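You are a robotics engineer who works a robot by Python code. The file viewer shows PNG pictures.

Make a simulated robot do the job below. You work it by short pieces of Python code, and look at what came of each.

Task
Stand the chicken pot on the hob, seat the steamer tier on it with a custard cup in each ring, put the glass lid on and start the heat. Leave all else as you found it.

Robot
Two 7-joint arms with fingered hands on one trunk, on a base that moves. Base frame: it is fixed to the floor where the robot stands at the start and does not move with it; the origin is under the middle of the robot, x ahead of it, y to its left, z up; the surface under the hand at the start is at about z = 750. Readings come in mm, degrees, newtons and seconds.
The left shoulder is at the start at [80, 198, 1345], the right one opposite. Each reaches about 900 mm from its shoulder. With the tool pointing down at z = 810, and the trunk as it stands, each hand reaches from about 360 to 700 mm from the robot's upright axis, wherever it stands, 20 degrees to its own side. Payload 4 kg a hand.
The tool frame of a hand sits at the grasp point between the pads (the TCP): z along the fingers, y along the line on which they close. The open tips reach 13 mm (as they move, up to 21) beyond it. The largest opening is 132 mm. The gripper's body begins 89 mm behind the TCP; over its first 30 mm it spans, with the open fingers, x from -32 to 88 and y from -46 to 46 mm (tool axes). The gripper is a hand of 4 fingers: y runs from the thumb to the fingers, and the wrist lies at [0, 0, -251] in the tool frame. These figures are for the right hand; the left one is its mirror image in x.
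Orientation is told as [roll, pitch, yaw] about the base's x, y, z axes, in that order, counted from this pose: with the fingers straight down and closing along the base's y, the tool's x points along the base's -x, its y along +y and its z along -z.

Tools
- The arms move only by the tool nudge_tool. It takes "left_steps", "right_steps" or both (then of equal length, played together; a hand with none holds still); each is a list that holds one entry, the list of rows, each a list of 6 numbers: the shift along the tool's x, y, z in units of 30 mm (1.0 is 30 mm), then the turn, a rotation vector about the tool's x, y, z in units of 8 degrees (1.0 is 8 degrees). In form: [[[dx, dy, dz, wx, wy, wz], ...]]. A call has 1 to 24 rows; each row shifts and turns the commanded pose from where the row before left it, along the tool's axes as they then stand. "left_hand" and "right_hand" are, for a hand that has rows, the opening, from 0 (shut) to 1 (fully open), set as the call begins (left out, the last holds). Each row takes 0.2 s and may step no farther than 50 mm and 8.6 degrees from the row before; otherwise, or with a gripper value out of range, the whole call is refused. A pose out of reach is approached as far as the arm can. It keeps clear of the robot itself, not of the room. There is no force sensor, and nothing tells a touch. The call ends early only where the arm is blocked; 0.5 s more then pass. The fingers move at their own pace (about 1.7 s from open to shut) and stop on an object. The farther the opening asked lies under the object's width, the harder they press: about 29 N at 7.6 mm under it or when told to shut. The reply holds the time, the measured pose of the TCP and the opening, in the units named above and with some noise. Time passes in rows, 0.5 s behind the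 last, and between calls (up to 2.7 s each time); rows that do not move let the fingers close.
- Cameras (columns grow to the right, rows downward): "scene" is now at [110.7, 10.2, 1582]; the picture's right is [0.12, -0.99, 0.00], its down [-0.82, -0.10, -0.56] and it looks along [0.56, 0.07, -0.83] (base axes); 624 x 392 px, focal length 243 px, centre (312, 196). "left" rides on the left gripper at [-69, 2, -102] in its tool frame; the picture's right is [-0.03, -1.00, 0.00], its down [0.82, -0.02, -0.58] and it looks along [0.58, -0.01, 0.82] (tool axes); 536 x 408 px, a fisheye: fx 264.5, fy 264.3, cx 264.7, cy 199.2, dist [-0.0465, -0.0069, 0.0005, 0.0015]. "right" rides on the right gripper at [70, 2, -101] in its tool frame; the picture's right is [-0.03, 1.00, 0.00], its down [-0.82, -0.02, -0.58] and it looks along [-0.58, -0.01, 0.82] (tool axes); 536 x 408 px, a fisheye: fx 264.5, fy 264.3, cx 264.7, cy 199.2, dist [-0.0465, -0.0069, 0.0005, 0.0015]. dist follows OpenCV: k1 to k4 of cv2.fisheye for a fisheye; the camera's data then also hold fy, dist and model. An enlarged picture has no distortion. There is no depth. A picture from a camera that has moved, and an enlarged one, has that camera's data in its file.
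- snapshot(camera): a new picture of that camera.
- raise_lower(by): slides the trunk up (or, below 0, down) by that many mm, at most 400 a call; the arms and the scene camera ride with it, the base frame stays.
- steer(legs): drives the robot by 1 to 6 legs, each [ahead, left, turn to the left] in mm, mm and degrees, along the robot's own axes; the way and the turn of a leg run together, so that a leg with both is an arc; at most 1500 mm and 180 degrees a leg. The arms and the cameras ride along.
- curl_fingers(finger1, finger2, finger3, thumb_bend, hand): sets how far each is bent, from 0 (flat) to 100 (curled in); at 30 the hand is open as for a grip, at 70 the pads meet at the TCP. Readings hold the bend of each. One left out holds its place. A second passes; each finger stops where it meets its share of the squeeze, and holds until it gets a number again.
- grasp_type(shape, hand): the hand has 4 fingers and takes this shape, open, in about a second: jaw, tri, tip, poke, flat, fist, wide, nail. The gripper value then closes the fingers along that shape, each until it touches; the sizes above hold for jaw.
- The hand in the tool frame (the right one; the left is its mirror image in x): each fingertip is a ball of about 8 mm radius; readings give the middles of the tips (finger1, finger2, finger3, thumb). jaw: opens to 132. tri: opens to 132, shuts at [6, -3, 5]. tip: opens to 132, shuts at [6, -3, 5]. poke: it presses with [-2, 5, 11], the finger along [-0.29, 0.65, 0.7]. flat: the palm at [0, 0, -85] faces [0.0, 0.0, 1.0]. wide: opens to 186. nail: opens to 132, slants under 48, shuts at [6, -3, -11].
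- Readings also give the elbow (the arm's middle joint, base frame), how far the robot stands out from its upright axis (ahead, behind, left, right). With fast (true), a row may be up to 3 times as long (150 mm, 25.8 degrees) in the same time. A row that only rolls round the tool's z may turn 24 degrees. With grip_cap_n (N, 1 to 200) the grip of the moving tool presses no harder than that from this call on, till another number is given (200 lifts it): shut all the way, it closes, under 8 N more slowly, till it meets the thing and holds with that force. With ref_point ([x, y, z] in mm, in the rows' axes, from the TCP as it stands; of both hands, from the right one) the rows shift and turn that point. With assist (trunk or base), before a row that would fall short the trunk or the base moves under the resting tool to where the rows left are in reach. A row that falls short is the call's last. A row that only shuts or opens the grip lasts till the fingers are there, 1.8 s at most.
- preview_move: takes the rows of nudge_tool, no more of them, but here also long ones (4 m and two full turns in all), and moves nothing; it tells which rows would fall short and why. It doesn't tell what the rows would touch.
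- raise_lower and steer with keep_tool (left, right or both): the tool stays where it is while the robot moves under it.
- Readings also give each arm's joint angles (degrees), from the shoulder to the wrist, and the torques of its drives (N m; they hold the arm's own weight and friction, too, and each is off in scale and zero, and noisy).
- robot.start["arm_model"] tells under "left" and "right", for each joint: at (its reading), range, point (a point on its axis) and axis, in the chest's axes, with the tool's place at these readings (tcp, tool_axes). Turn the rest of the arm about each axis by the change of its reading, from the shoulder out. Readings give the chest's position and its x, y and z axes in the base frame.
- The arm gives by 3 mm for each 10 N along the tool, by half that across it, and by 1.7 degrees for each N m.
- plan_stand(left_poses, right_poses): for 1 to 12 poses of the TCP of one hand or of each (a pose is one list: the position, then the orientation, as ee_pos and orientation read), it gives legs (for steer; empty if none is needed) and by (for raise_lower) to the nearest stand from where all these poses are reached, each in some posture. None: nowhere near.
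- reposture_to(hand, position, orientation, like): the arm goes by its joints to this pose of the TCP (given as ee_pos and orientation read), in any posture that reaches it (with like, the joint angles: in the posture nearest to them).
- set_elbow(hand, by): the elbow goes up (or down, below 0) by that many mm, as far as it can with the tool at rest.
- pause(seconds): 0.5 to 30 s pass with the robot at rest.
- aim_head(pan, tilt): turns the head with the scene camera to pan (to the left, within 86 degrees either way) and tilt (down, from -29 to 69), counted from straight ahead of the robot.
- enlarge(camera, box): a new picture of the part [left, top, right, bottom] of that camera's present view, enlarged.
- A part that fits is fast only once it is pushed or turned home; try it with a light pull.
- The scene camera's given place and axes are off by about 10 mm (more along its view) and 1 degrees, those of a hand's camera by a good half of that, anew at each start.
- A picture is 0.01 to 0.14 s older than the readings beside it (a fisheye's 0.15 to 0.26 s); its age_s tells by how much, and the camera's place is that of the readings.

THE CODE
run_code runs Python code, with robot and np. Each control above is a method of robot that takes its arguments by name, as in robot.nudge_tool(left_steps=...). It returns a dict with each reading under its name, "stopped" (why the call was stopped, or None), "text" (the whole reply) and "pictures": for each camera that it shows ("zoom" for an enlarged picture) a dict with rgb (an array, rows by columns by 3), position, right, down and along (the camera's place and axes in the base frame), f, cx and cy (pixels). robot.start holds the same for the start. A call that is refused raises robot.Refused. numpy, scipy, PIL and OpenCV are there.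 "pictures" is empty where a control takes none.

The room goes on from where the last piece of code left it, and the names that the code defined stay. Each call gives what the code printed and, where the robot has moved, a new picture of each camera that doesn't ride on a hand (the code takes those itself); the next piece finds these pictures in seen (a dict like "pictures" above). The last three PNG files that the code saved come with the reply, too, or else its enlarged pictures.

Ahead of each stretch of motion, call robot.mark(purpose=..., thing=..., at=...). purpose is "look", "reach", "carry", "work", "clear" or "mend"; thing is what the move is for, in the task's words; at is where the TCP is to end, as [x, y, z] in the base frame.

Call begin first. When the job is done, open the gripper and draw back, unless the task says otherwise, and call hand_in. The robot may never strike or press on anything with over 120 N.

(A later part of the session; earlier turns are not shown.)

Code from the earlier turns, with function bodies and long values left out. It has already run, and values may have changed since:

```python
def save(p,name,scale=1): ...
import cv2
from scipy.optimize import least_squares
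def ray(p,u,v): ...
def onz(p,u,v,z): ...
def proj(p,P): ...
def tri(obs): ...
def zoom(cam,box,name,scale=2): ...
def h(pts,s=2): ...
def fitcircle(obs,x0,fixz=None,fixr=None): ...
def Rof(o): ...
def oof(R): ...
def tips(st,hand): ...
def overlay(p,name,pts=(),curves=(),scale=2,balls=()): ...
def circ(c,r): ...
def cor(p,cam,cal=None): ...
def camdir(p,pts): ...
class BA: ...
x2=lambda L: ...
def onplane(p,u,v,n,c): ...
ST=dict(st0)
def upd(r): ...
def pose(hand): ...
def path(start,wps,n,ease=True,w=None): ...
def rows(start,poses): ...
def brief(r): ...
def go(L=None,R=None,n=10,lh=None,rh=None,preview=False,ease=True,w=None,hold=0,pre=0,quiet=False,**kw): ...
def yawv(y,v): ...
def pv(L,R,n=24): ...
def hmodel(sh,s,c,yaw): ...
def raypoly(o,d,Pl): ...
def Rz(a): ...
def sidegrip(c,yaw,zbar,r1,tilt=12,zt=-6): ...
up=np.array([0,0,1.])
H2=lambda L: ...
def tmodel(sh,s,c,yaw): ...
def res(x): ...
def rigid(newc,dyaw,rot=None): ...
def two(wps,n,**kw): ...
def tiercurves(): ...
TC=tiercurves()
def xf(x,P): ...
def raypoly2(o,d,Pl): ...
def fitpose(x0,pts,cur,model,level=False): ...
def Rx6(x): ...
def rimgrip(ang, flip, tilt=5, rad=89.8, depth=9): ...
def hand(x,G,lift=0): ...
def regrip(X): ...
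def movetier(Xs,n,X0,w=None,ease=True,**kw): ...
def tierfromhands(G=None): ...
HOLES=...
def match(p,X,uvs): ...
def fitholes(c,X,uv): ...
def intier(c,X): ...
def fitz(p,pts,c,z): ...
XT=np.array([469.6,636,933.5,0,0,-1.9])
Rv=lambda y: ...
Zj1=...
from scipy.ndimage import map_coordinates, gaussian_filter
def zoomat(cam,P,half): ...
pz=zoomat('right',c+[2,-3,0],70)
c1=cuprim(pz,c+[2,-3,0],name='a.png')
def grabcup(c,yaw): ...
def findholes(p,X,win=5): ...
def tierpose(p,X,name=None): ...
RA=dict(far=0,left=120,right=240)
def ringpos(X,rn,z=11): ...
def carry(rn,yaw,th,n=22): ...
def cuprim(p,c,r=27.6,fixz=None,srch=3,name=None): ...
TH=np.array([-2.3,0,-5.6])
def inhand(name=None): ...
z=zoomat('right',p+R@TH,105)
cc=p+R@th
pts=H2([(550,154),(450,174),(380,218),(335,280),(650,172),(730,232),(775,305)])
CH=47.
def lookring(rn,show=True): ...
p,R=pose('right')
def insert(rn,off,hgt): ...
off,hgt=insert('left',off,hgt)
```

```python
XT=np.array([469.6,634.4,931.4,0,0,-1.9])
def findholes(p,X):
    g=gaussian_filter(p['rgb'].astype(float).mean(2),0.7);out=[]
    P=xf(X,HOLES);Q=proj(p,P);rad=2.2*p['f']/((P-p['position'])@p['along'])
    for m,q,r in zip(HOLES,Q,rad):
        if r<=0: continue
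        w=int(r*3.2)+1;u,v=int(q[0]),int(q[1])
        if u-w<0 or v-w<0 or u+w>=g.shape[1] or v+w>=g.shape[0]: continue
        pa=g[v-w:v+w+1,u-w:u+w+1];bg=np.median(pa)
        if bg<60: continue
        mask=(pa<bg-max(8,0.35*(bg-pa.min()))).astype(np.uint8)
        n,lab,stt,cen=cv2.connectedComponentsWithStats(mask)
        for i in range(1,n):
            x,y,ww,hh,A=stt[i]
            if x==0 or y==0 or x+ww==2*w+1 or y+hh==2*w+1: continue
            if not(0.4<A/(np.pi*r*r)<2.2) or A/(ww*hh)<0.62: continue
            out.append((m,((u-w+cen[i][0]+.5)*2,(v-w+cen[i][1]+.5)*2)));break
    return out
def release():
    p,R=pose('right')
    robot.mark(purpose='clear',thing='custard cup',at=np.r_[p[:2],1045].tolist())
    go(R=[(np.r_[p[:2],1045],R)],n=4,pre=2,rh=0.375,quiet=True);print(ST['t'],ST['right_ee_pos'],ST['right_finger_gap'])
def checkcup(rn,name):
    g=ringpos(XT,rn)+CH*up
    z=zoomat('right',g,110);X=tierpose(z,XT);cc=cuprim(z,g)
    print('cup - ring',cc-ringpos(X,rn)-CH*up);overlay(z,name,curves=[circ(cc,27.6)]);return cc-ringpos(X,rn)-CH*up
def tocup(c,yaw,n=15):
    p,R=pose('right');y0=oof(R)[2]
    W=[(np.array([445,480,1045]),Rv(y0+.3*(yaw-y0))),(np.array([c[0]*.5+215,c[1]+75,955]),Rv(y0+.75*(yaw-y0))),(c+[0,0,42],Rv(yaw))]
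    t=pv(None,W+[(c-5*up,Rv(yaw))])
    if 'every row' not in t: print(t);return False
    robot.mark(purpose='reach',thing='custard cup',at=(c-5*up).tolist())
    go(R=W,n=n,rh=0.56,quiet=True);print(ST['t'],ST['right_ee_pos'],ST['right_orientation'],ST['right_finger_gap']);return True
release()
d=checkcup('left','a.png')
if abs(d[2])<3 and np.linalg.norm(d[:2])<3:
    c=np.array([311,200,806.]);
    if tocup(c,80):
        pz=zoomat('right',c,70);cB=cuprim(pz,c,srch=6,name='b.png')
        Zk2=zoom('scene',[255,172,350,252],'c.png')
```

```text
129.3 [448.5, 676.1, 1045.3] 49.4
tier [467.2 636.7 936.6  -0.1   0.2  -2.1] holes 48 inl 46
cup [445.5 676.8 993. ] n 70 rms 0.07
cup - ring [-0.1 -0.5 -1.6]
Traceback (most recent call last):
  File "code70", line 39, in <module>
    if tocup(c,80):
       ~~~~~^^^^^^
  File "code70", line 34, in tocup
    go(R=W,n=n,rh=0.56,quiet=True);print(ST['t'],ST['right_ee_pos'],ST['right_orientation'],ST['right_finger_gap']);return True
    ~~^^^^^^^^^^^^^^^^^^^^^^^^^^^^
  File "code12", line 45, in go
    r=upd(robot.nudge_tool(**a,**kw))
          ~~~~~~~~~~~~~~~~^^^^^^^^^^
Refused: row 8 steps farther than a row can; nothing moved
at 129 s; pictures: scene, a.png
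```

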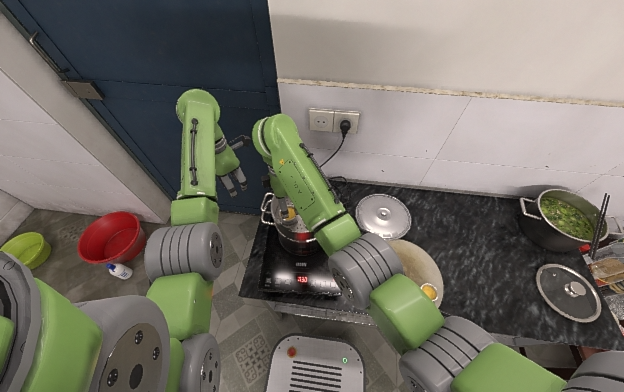

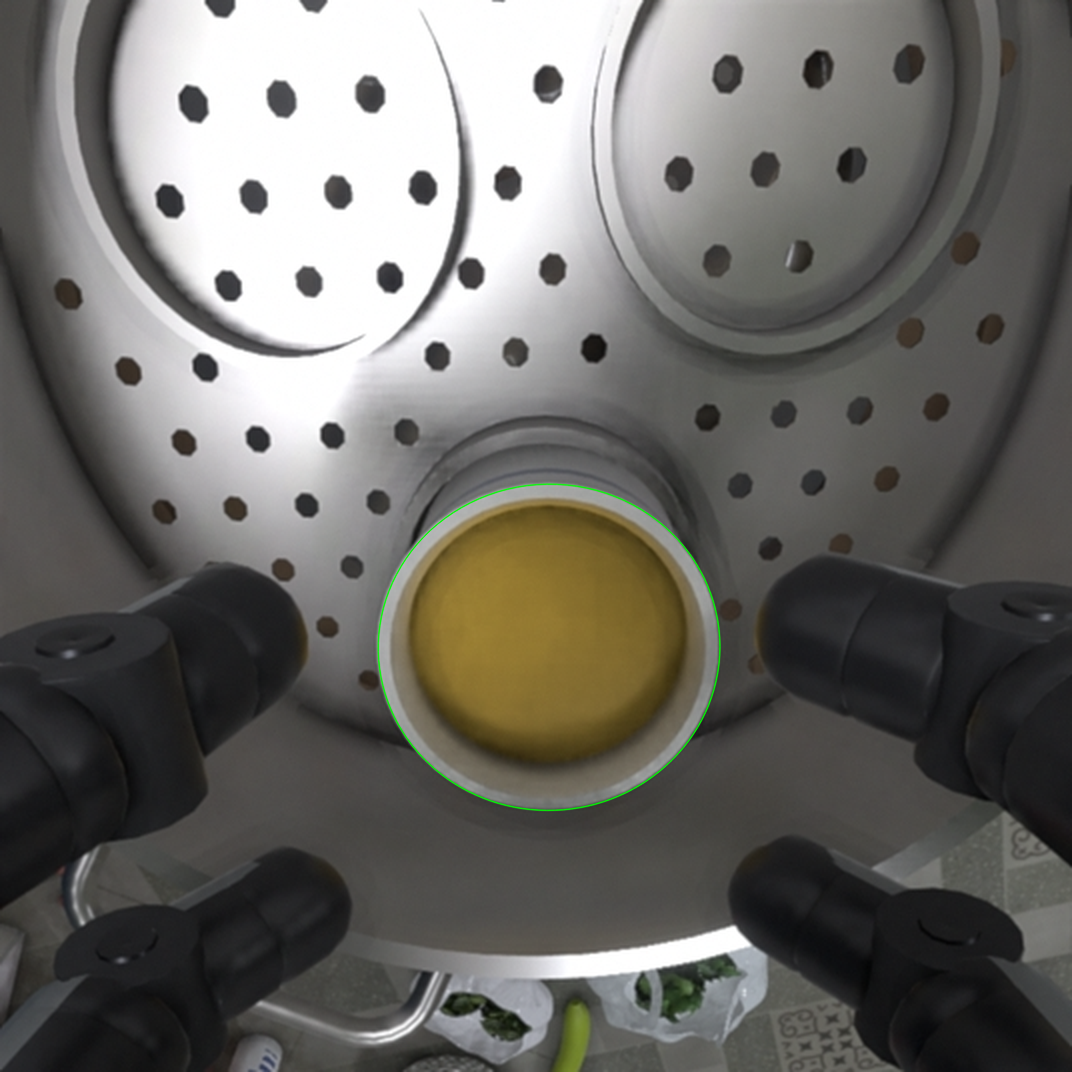

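```python
CH=46.3
c=np.array([311,200,806.])
if tocup(c,80,n=17):
    pz=zoomat('right',c,70);cB=cuprim(pz,c,srch=6,name='b.png')
    Zk2=zoom('scene',[255,172,350,252],'c.png')
    print(ST['right_joint angles'])
```

```text
133.7 [312.3, 199.3, 845.3] [0.2, -0.2, 80.4] 73.3
cup [313.6 201.6 805.2] n 71 rms 0.05
[26.5, -29.4, 45.8, 74.9, 143.8, 111.6, -52.9]
at 134 s; pictures: scene, b.png, c.png
```

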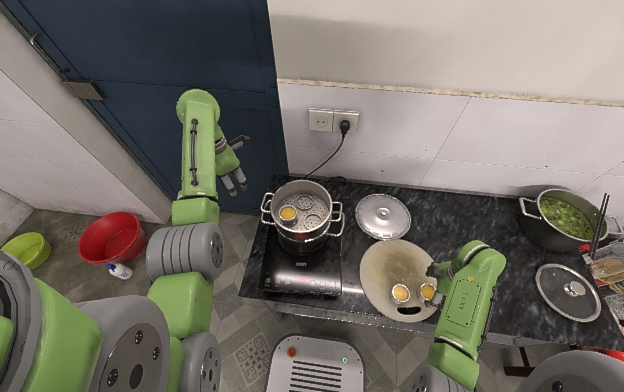

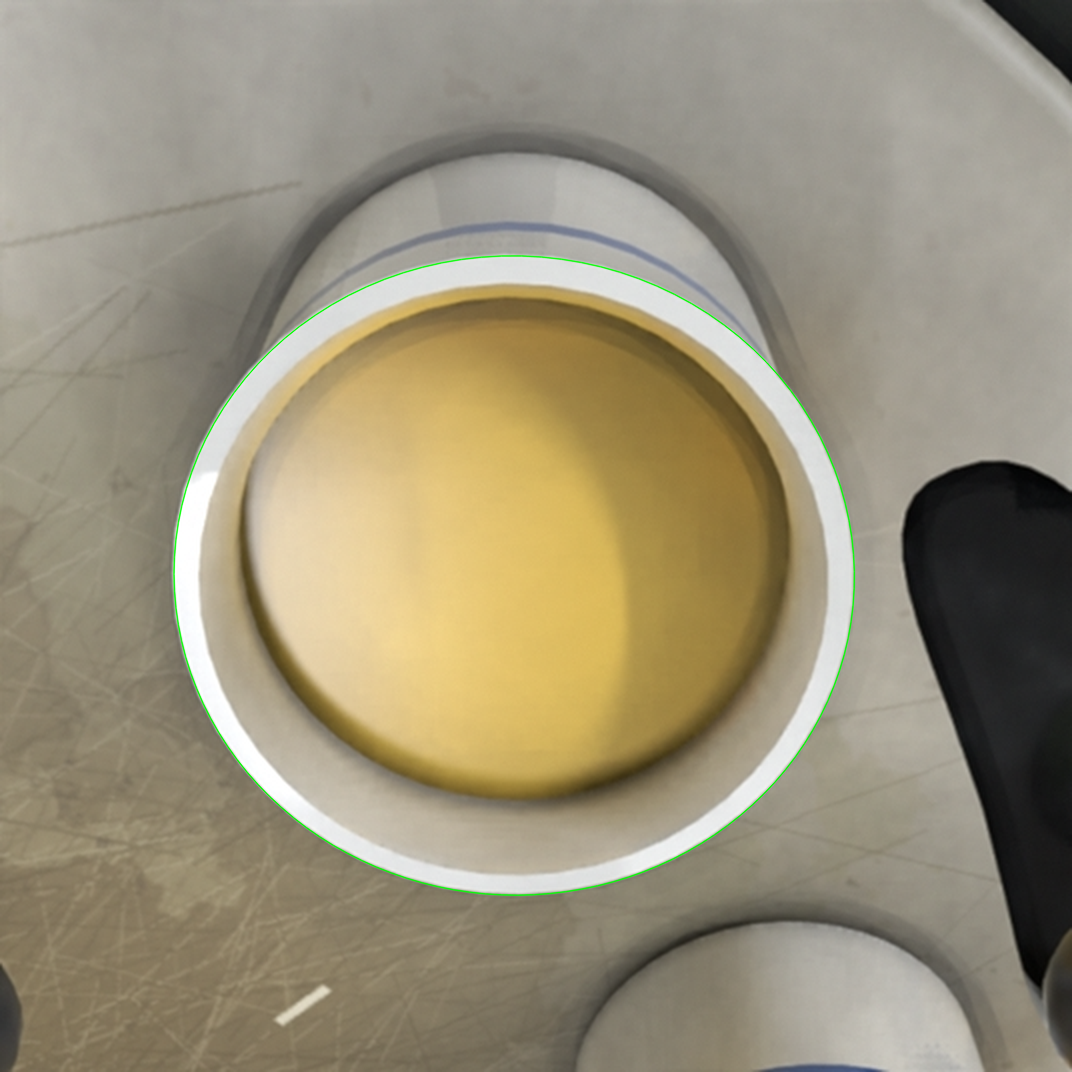

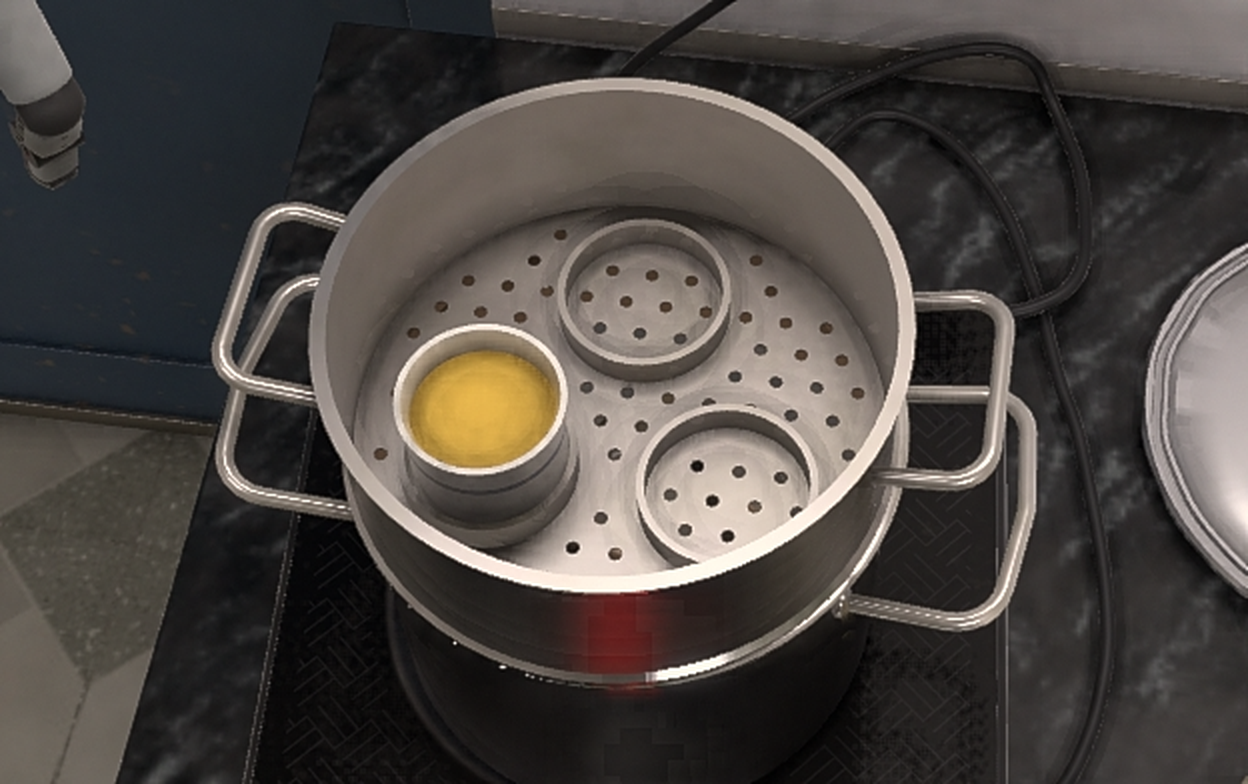

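```python
def tierpose_free(p,X):
    X=np.array(X,float)
    for it in range(4):
        m=findholes(p,X);RP=[(a,ray(p,u/2,v/2)) for a,(u,v) in m]
        f=least_squares(lambda x:np.concatenate([np.cross(xf(x,a)[0]-o,d) for a,(o,d) in RP])/0.1,X,loss='cauchy',f_scale=2);X=f.x
    return X,m
for n,Zq,rim,pot in [('before',Zj1,[(630,53),(311,310),(610,571),(925,320),(420,110),(830,115),(400,500),(830,500)],[(226,468),(1005,590)]),('after',Zk2,[(620,77),(307,335),(610,593),(916,340),(420,131),(820,138),(400,526),(820,522)],[(229,485),(1002,605)])]:
    q=cor(Zq,'scene');X,m=tierpose_free(q,[468,637,934.5,0,0,-2]);print(n,X,len(m),q['position'])
    fitpose(X,[(q,m)],[(q,'rim',rim)],TC)
    print([onz(q,u/2,v/2,928.5) for u,v in pot])
Zk3=zoom('scene',[272,205,338,250],'a.png')
Lk1=robot.snapshot(camera='left')['pictures']['left'];save(Lk1,'b.png',2)
```

```text
before [468.4 636.2 935.1  -0.    0.4  -1.9] 66 [  82.8  552.8 1632.9]
fit [467.9 636.1 935.9   0.1   0.5  -1.8] rms 0.21
[array([437.2, 767.7, 928.5]), array([424.4, 506.2, 928.5])]
after [466.1 637.9 935.2  -0.1   0.4  -2. ] 52 [  82.2  552.6 1643.5]
fit [465.4 637.8 936.5  -0.1   0.5  -2. ] rms 0.23
[array([436.1, 768.4, 928.5]), array([423.9, 506.1, 928.5])]
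at 134 s; pictures: a.png, b.png
```

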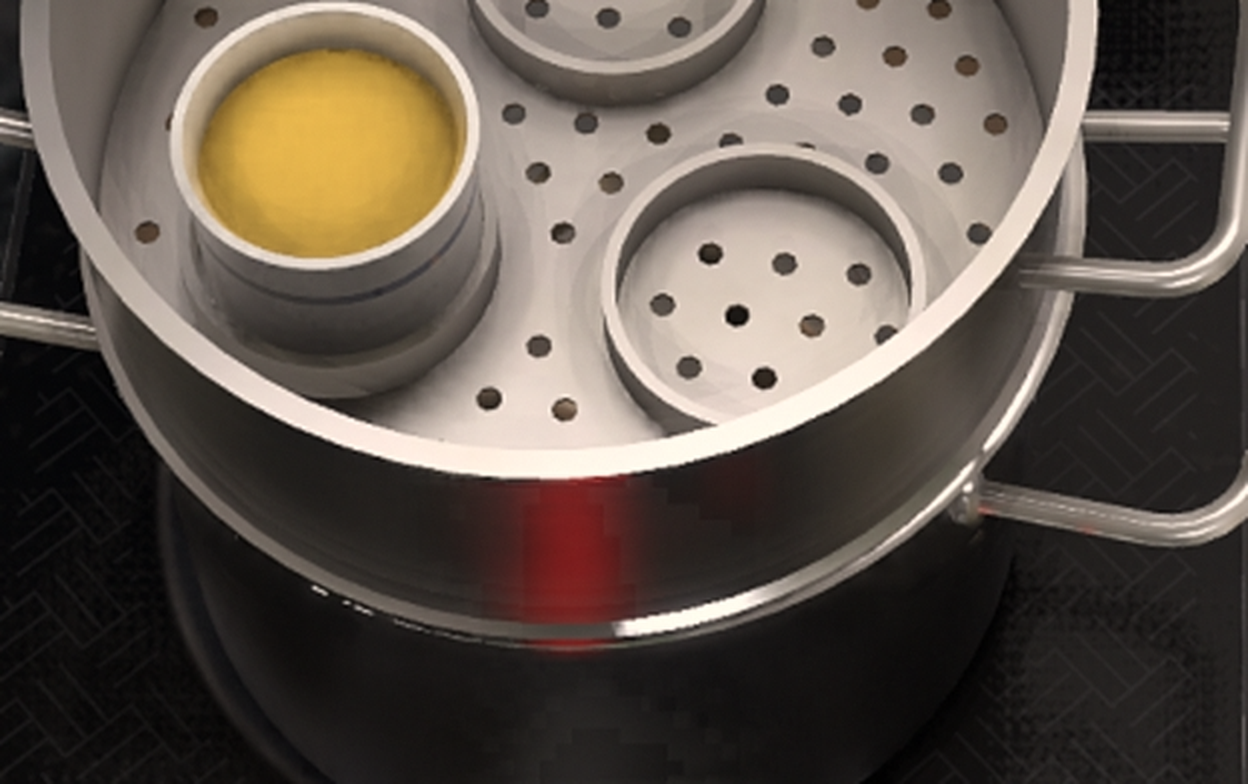

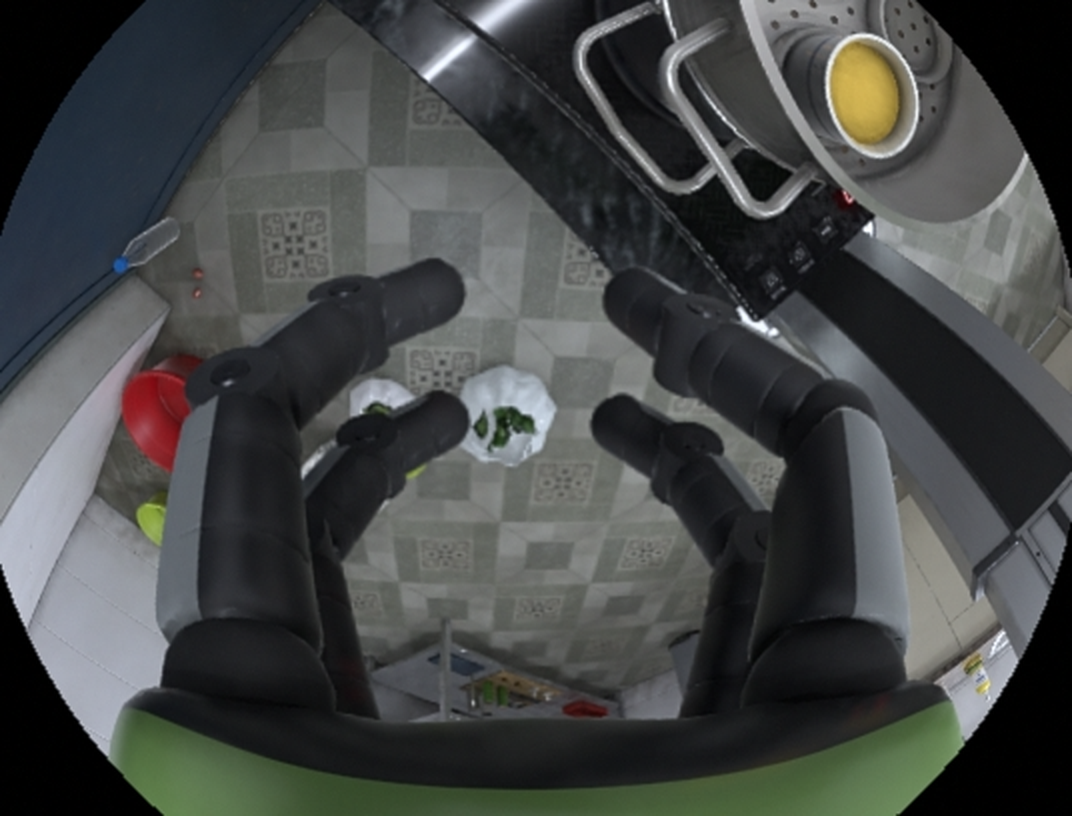

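```python
XT=np.array([467.4,636.2,932.5,0,0,-2.0])
grabcup(np.array([312.8,201.5,805.6]),80)
th=inhand()
def carry(rn,yaw,th,n=24):
    p,R=pose('right');y0=oof(R)[2];Q=Rv(yaw)
    e=ringpos(XT,rn)+[0,0,CH]-Q@th
    W=[(p+[2,0,52],R),(np.array([415,p[1]+70,955]),Rv(y0+.3*(yaw-y0))),(np.array([462,440,1066]),Rv(y0+.7*(yaw-y0))),(np.r_[e[0],e[1]-25,1071],Q),(np.r_[e[:2],1045],Q),(e+[0,0,20],Q)]
    d=[np.linalg.norm(b[0]-a) for a,b in zip([p]+[x[0] for x in W[:-1]],W)];d[0]*=1.2;d[4]*=1.5;d[5]*=1.4
    s=pose('right');rw=[rows(s,path(s,W,n,True,d))]
    print('max step',max(np.linalg.norm(x[:3])*30 for x in rw[0]))
    t=robot.preview_move(right_steps=rw)['text']
    if 'every row' not in t: print(t);return None
    robot.mark(purpose='carry',thing='custard cup',at=e.tolist())
    r=upd(robot.nudge_tool(right_steps=rw));print(ST['t'],ST['right_ee_pos'],ST['right_orientation'],ST['right_finger_gap'],r['stopped'],'aim',e+[0,0,20]);return e
if 30<ST['right_finger_gap']<40 and np.linalg.norm(th-TH)<4:
    e=carry('right',58,(th+np.array([-1,0.3,-6.3]))/2)
    if e is not None:
        save(robot.snapshot(camera='right')['pictures']['right'],'c.png',2)
        off,hgt=lookring('right')
```

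```text
[313.9, 201.5, 801.4] [-0.2, 0.1, 79.9] 36.6 [[17.8, 25.6, 4.9], [-18.2, 25.6, 5.0], [-17.6, -24.7, 5.7], [19.4, -24.8, 4.4]] None
cup [312.7 200.2 805.2] n 66 rms 0.05
in hand [ 1.5  0.9 -3.8]
at 137 s; pictures: scene, 326_zoom.png
```

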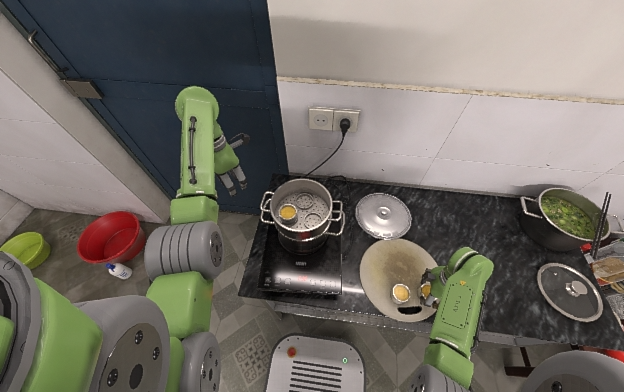

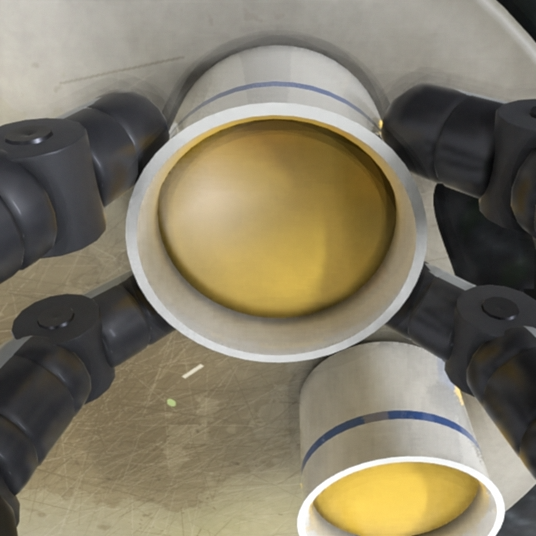

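```python
TH=np.array([0.3,0.5,-4.8])
e=carry('right',58,TH)
if e is not None:
    save(robot.snapshot(camera='right')['pictures']['right'],'c.png',2)
    off,hgt=lookring('right')
```

```text
max step 40.612069367006214
142.8 [443.9, 597.1, 1005.9] [0.1, 0.1, 58.1] 35.5 None aim [ 443.6  597.2 1005. ]
cup [ 442.3  595.6 1011.9] n 62 rms 0.07
tier [466.6 636.3 932.7  -0.    0.   -1.9] holes 5 inl 5
offset [0.  1.7] tool [-1.5  0.9 -0. ] foot above floor 21.9 in hand [ 2.1  0.6 -6. ]
at 143 s; pictures: scene, c.png, b.png, a.png
```

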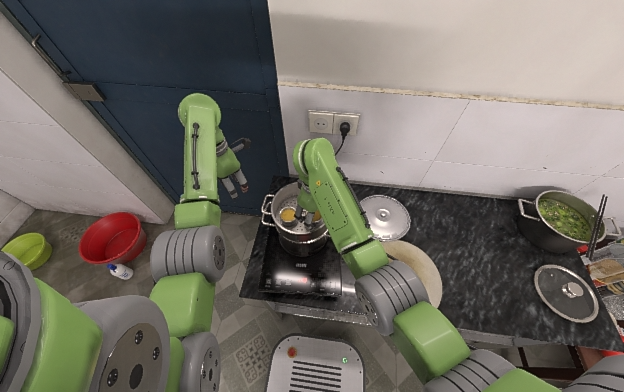

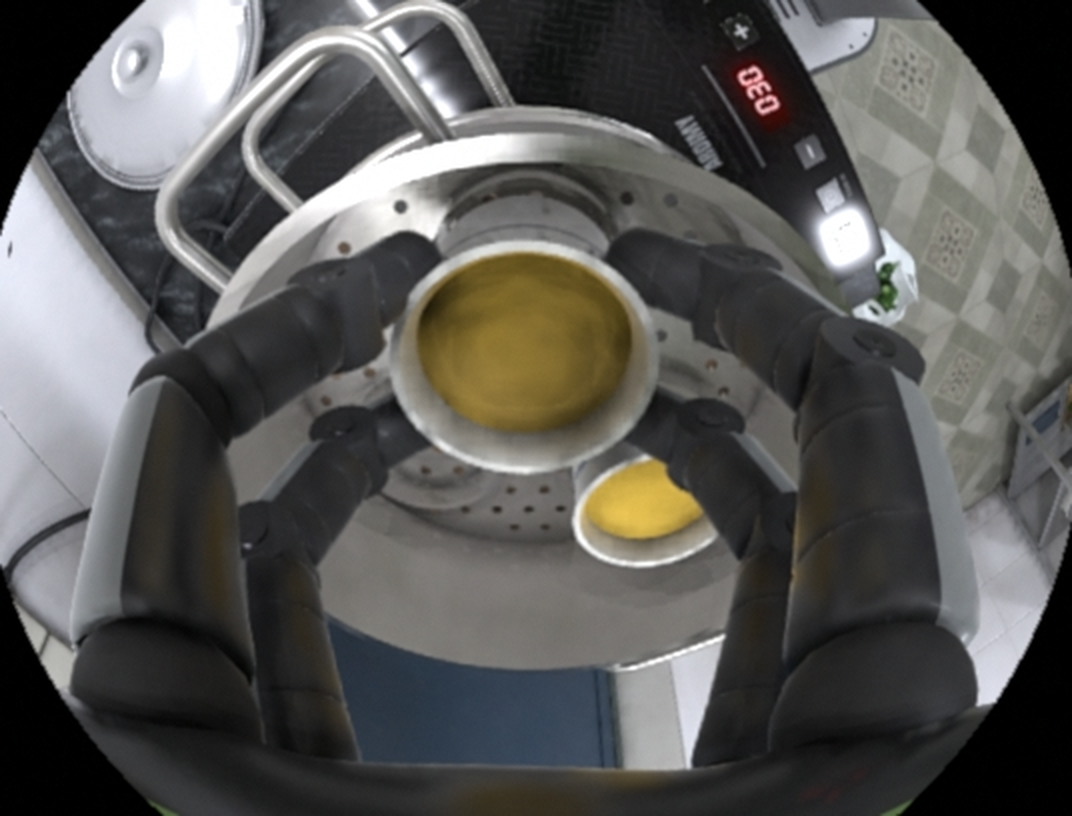

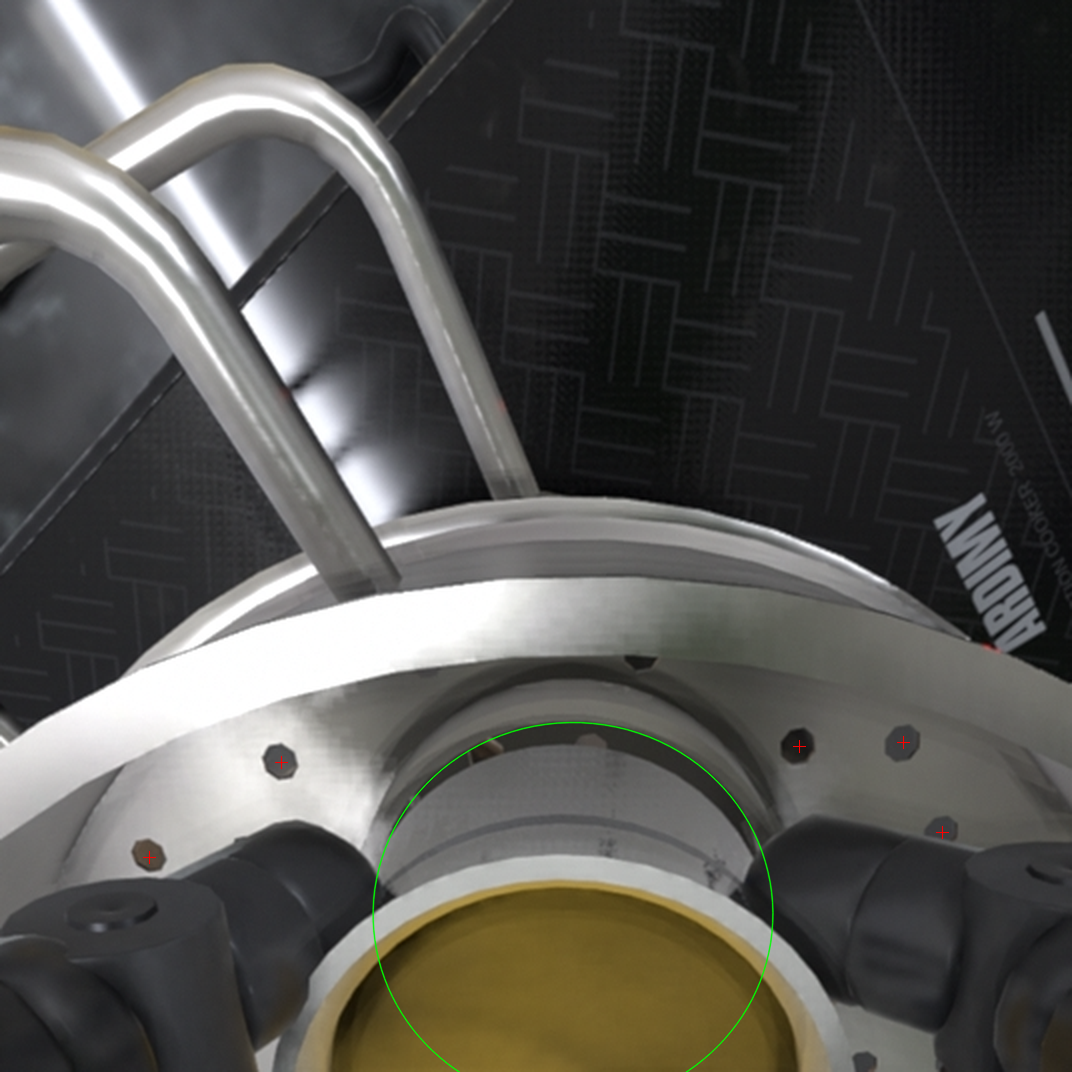

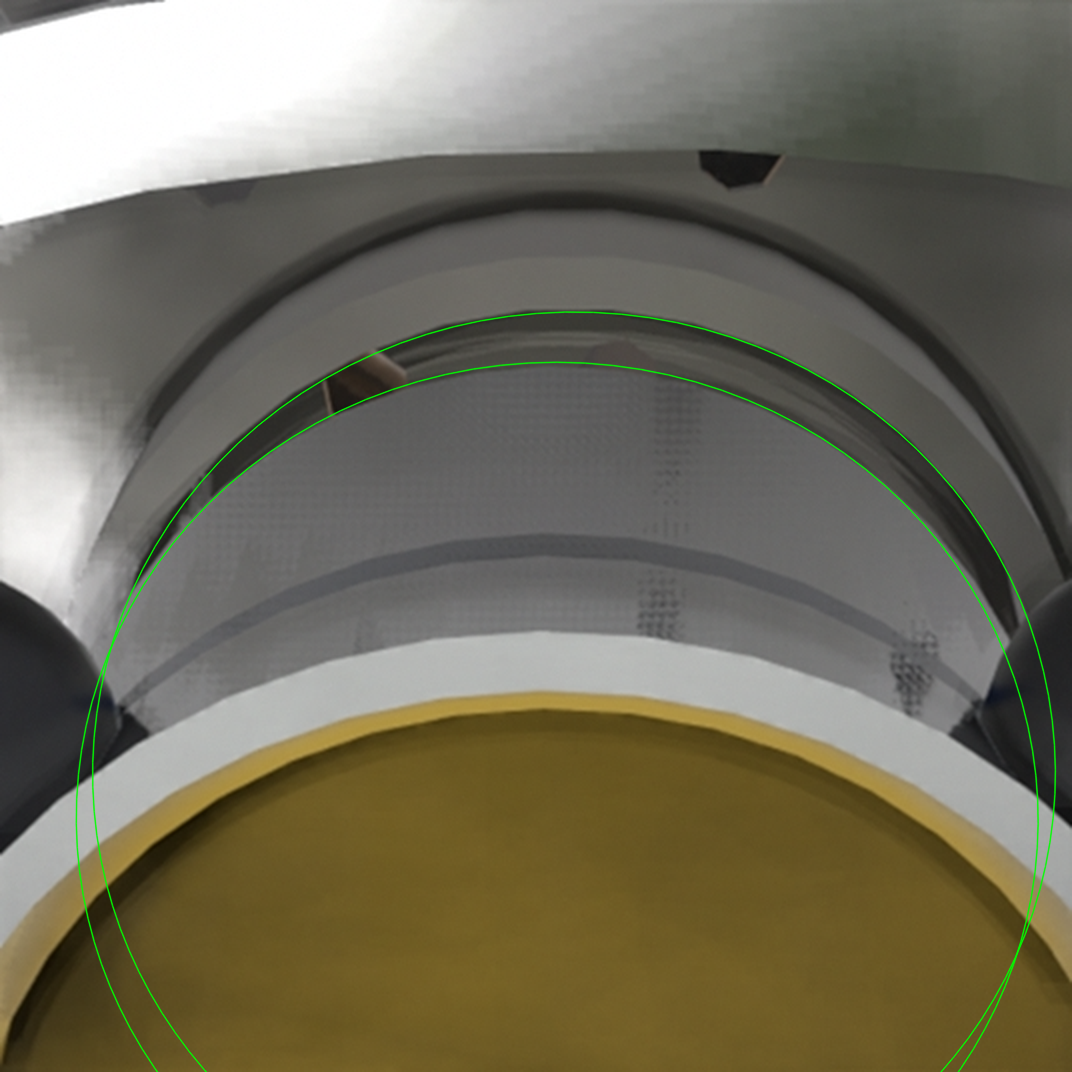

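```python
def tierpose(ps,X,name=None):
    if isinstance(ps,dict): ps=[ps]
    X=np.array(X,float)
    for it in range(3):
        RP=[(a,ray(p,u/2,v/2)) for p in ps for a,(u,v) in findholes(p,X)]
        X0=X.copy()
        def res(x): return np.r_[np.concatenate([np.cross(xf(x,a)[0]-o,d) for a,(o,d) in RP]+[[]])/0.1,x[3]/0.2,x[4]/0.2,(x[5]+2)/0.5,(x[:3]-XT[:3])/3]
        f=least_squares(res,X,loss='cauchy',f_scale=2);X=f.x
    e=np.linalg.norm(f.fun[:-6].reshape(-1,3),axis=1)*.1
    print('tier',X,'holes',len(RP),'inl',(e<0.4).sum())
    return X
def lookring(rn):
    p,R=pose('right');g=p+R@TH
    z=zoomat('right',g,105);cc=cuprim(z,g)
    z2=zoomat('right',np.r_[p[:2],944.5]+R[:,0]*20,90);z4=zoomat('right',np.r_[p[:2],944.5]-R[:,0]*75,110)
    X=tierpose([z2,z4],XT)
    rp=ringpos(X,rn);foot=cc+R[:,2]*CH
    off=rp[:2]-foot[:2];hgt=foot[2]-rp[2];print('offset',off,'tool',np.r_[off,0]@R,'foot above floor',round(hgt,1),'in hand',(cc-p)@R)
    z3=zoomat('right',foot+R[:,0]*15,45)
    overlay(z3,'a.png',curves=[circ(foot,25.4),xf(X,circ(yawv(RA[rn],[46,0,23]),27))])
    return off,hgt
def insert(rn,off,hgt):
    p,R=pose('right')
    go(R=[(p+np.r_[off,-(hgt-15)],R)],n=2,quiet=True);print(ST['right_ee_pos'])
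    off,hgt=lookring(rn)
    if np.linalg.norm(off)>2.5: return off,hgt
    p,R=pose('right')
    go(R=[(p+np.r_[off,-max(hgt-13.5,0)],R),(p+np.r_[off,-(hgt-7)],R)],n=2,ease=False,w=[1,1],quiet=True);print(ST['right_ee_pos'])
    off,hgt=lookring(rn)
    if hgt<10 and np.linalg.norm(off)<2.2:
        p,R=pose('right')
        go(R=[(p+np.r_[off*0.7,-(hgt-0.0)],R)],n=2,quiet=True);print(ST['right_ee_pos'])
        off,hgt=lookring(rn)
    return off,hgt
off,hgt=lookring('right')
off,hgt=insert('right',off,hgt)
save(robot.snapshot(camera='right')['pictures']['right'],'c.png',2)
```

```text
cup [ 442.3  595.6 1012. ] n 58 rms 0.06
tier [466.6 636.3 933.1   0.    0.   -2.1] holes 24 inl 21
offset [0.  1.7] tool [-1.5  0.9 -0. ] foot above floor 21.6 in hand [ 2.1  0.6 -6.1]
[443.6, 597.8, 999.4]
cup [ 443.2  595.2 1004.7] n 60 rms 0.06
tier [468.  635.3 930.3   0.    0.1  -2. ] holes 19 inl 19
offset [0.6 1.2] tool [-1.3  0.1 -0. ] foot above floor 17.0 in hand [ 2.4 -1.  -5.3]
[444.0, 599.1, 989.7]
cup [441.3 595.6 997.8] n 41 rms 0.23
tier [467.  637.  932.1   0.1   0.2  -2.1] holes 21 inl 21
offset [1.4 2.3] tool [-2.7  0.  -0. ] foot above floor 8.4 in hand [ 4.4  0.5 -8.1]
at 145 s; pictures: scene, a.png, c.png
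```

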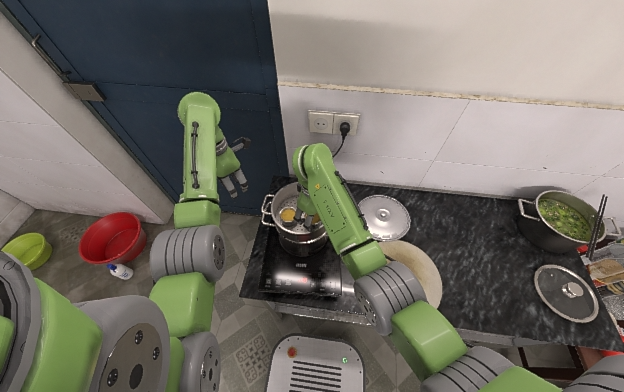

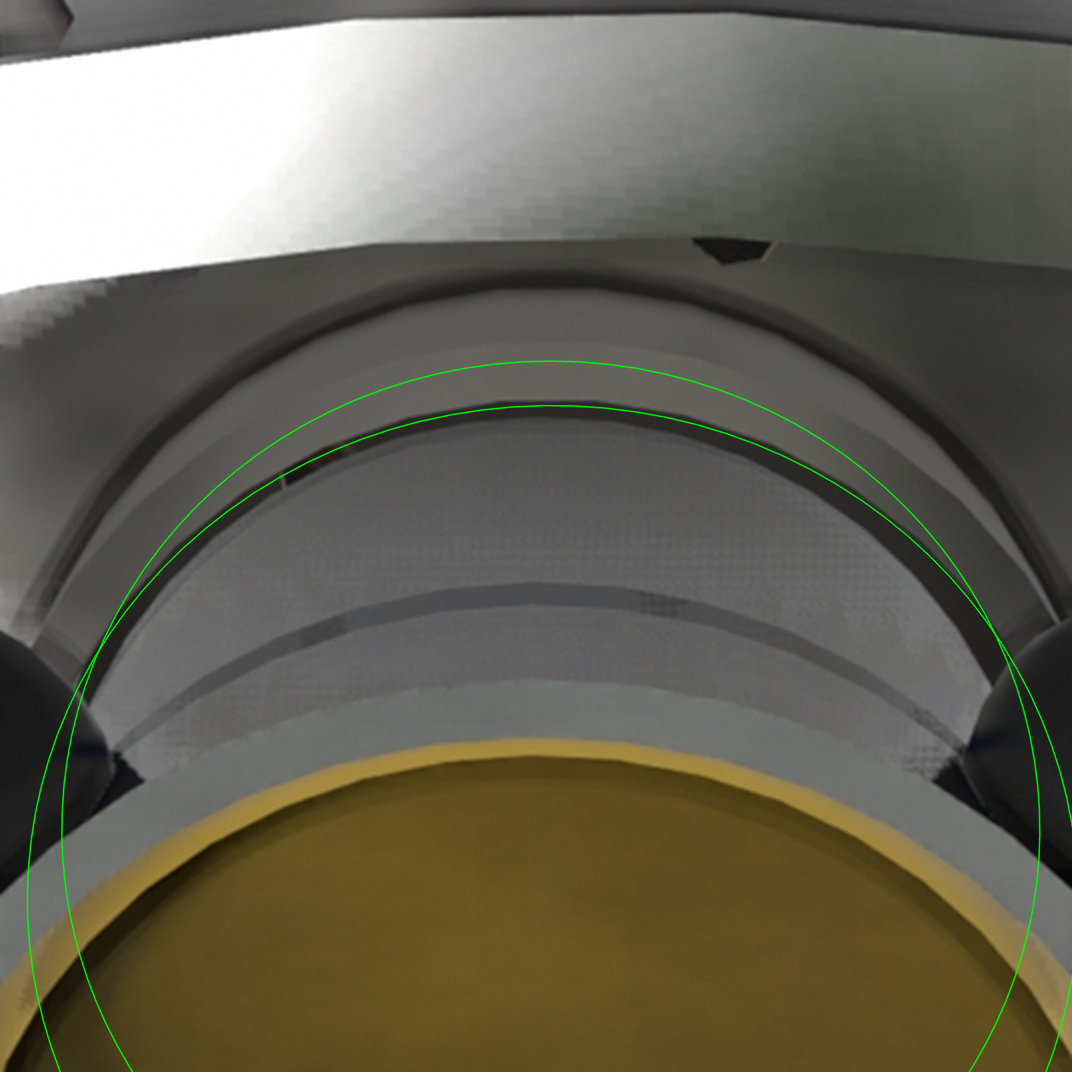

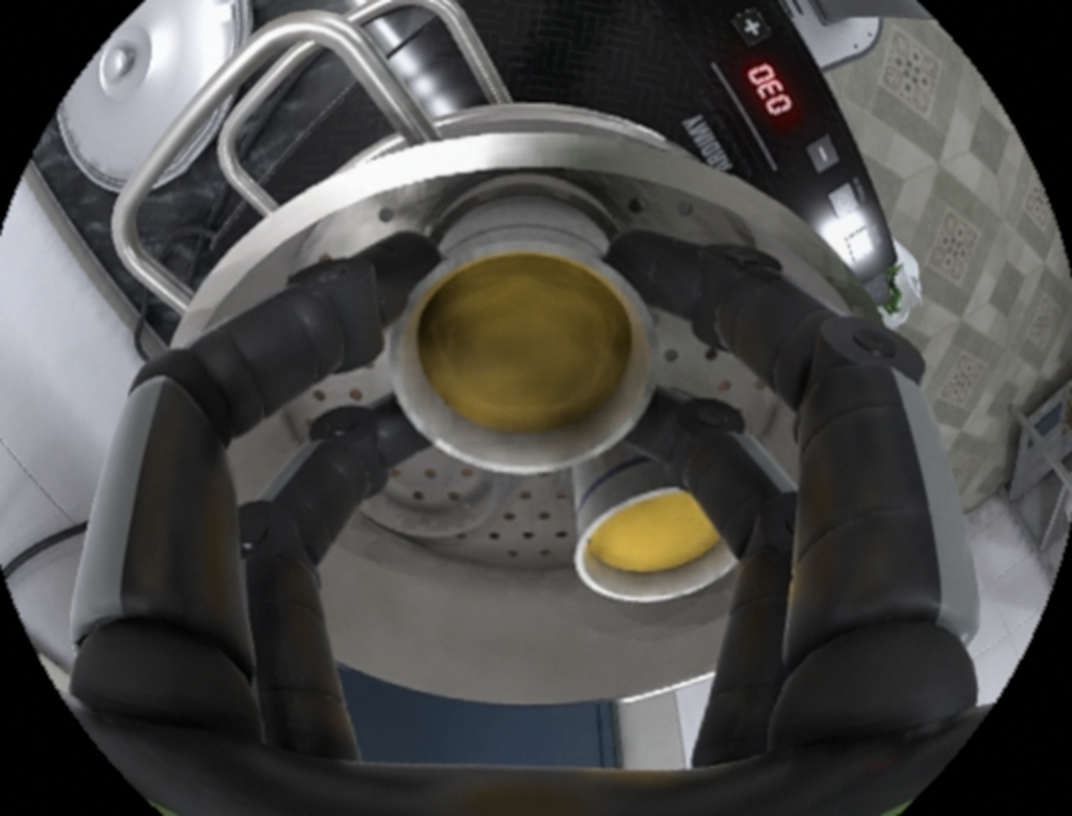

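```python
import inspect
def cuprim(p,c,r=27.6,fixz=None,srch=2.5,name=None):
    g=gaussian_filter(p['rgb'].astype(float).min(2),0.8);c=np.array(c,float)
    for s in(srch,1.2,0.6):
        pts=[]
        for a in np.linspace(0,2*np.pi,72,endpoint=False):
            rr=np.arange(r-s-.6,r+s+.6,0.1);q=proj(p,c+np.outer(rr,[np.cos(a),np.sin(a),0]))
            if q.min()<2 or q[:,0].max()>g.shape[1]-2 or q[:,1].max()>g.shape[0]-2: continue
            v=map_coordinates(g,[q[:,1]-.5,q[:,0]-.5],order=1)
            k=3;d=v[:-2*k]-v[2*k:];sc=d*(v[:-2*k]>60)
            i=np.argmax(sc)
            if sc[i]>8:
                j=i+np.argmax(v[i:i+2*k]-v[i+1:i+2*k+1]);pts.append(tuple((q[j]+q[j+1])/2))
        rs=[ray(p,u,v) for u,v in pts];O=rs[0][0];D=np.array([d for _,d in rs])
        def res(x):
            zz=x[2] if fixz is None else fixz
            Q=O+D*((zz-O[2])/D[:,2])[:,None];return np.linalg.norm(Q[:,:2]-x[:2],axis=1)-r
        f=least_squares(res,c,loss='soft_l1',f_scale=0.3);f=least_squares(res,f.x,loss='cauchy',f_scale=0.1);c=f.x
        if fixz is not None:c[2]=fixz
    if name: overlay(p,name,curves=[circ(c,r)])
    print('cup',c,'inl',(abs(f.fun)<0.25).sum(),'of',len(pts));return c
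TH=np.array([1.8,0.3,-5.5])
off,hgt=lookring('right')
if 3<hgt<9.5 and np.linalg.norm(off)<1.8:
    p,R=pose('right')
    go(R=[(p+np.r_[off*0.7,-hgt],R)],n=2,quiet=True);print(ST['right_ee_pos'])
    off,hgt=lookring('right')
```

```text
cup [443.3 598.  994.8] inl 58 of 65
tier [467.  637.  932.1   0.1   0.2  -2.1] holes 21 inl 21
offset [-0.6 -0. ] tool [0.3 0.5 0. ] foot above floor 5.4 in hand [ 1.3  0.  -5.1]
[444.2, 600.3, 982.6]
cup [442.6 598.  989.3] inl 50 of 54
tier [466.3 636.9 930.6   0.1   0.1  -1.9] holes 25 inl 23
offset [-0.4 -0.2] tool [0.3 0.2 0. ] foot above floor 1.5 in hand [ 2.8  0.2 -6.7]
at 146 s; pictures: scene, a.png
```

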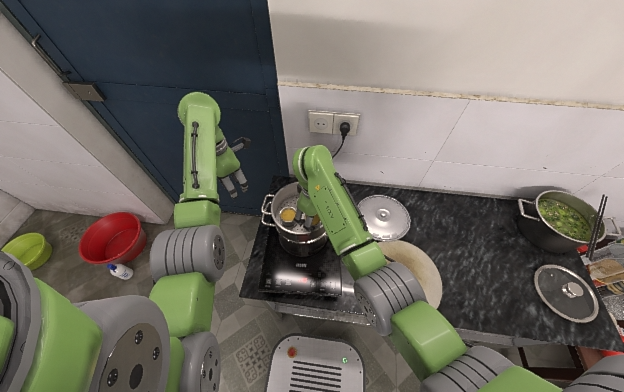

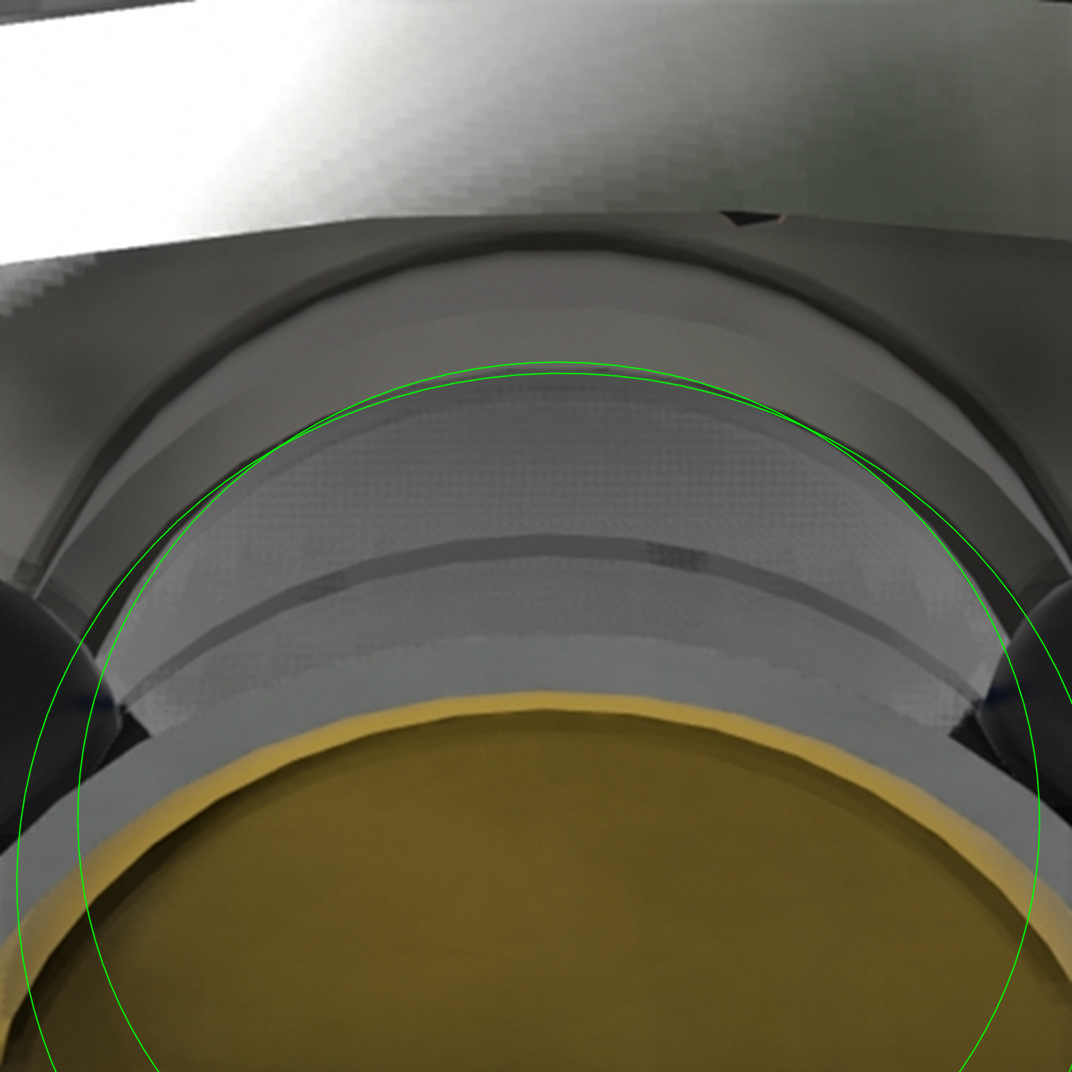

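```python
def release():
    p,R=pose('right')
    robot.mark(purpose='clear',thing='custard cup',at=np.r_[p[:2],1045].tolist())
    go(R=[(p-0.7*up,R),(np.r_[p[:2],1045],R)],n=6,w=[2,4],ease=False,rh=0.35,quiet=True);print(ST['t'],ST['right_ee_pos'],ST['right_finger_gap'])
def checkcup(rn,name):
    g=ringpos(XT,rn)+CH*up
    z=zoomat('right',g,120);X=tierpose(z,XT);cc=cuprim(z,ringpos(X,rn)+CH*up)
    d=cc-ringpos(X,rn)-CH*up;print('cup - ring',d);overlay(z,name,curves=[circ(cc,27.6)]);return d
release()
d=checkcup('right','a.png')
if abs(d[2])<3 and np.linalg.norm(d[:2])<3:
    c=np.array([298.3,292,805.6]);
    if tocup(c,28,n=15):
        pz=zoomat('right',c,70);cC=cuprim(pz,c,srch=6,name='b.png')
        Zk4=zoom('scene',[255,172,350,256],'c.png')
```

```text
148.0 [442.5, 599.5, 1045.5] 46.2
tier [465.9 636.  933.6  -0.1   0.1  -2.5] holes 31 inl 30
cup [441.2 596.5 992.2] inl 32 of 54
cup - ring [-0.  -0.7  1.2]
152.1 [297.3, 292.5, 846.3] [0.1, 0.3, 27.7] 72.5
cup [296.5 290.5 806.2] inl 71 of 72
at 152 s; pictures: scene, a.png, b.png, c.png
```

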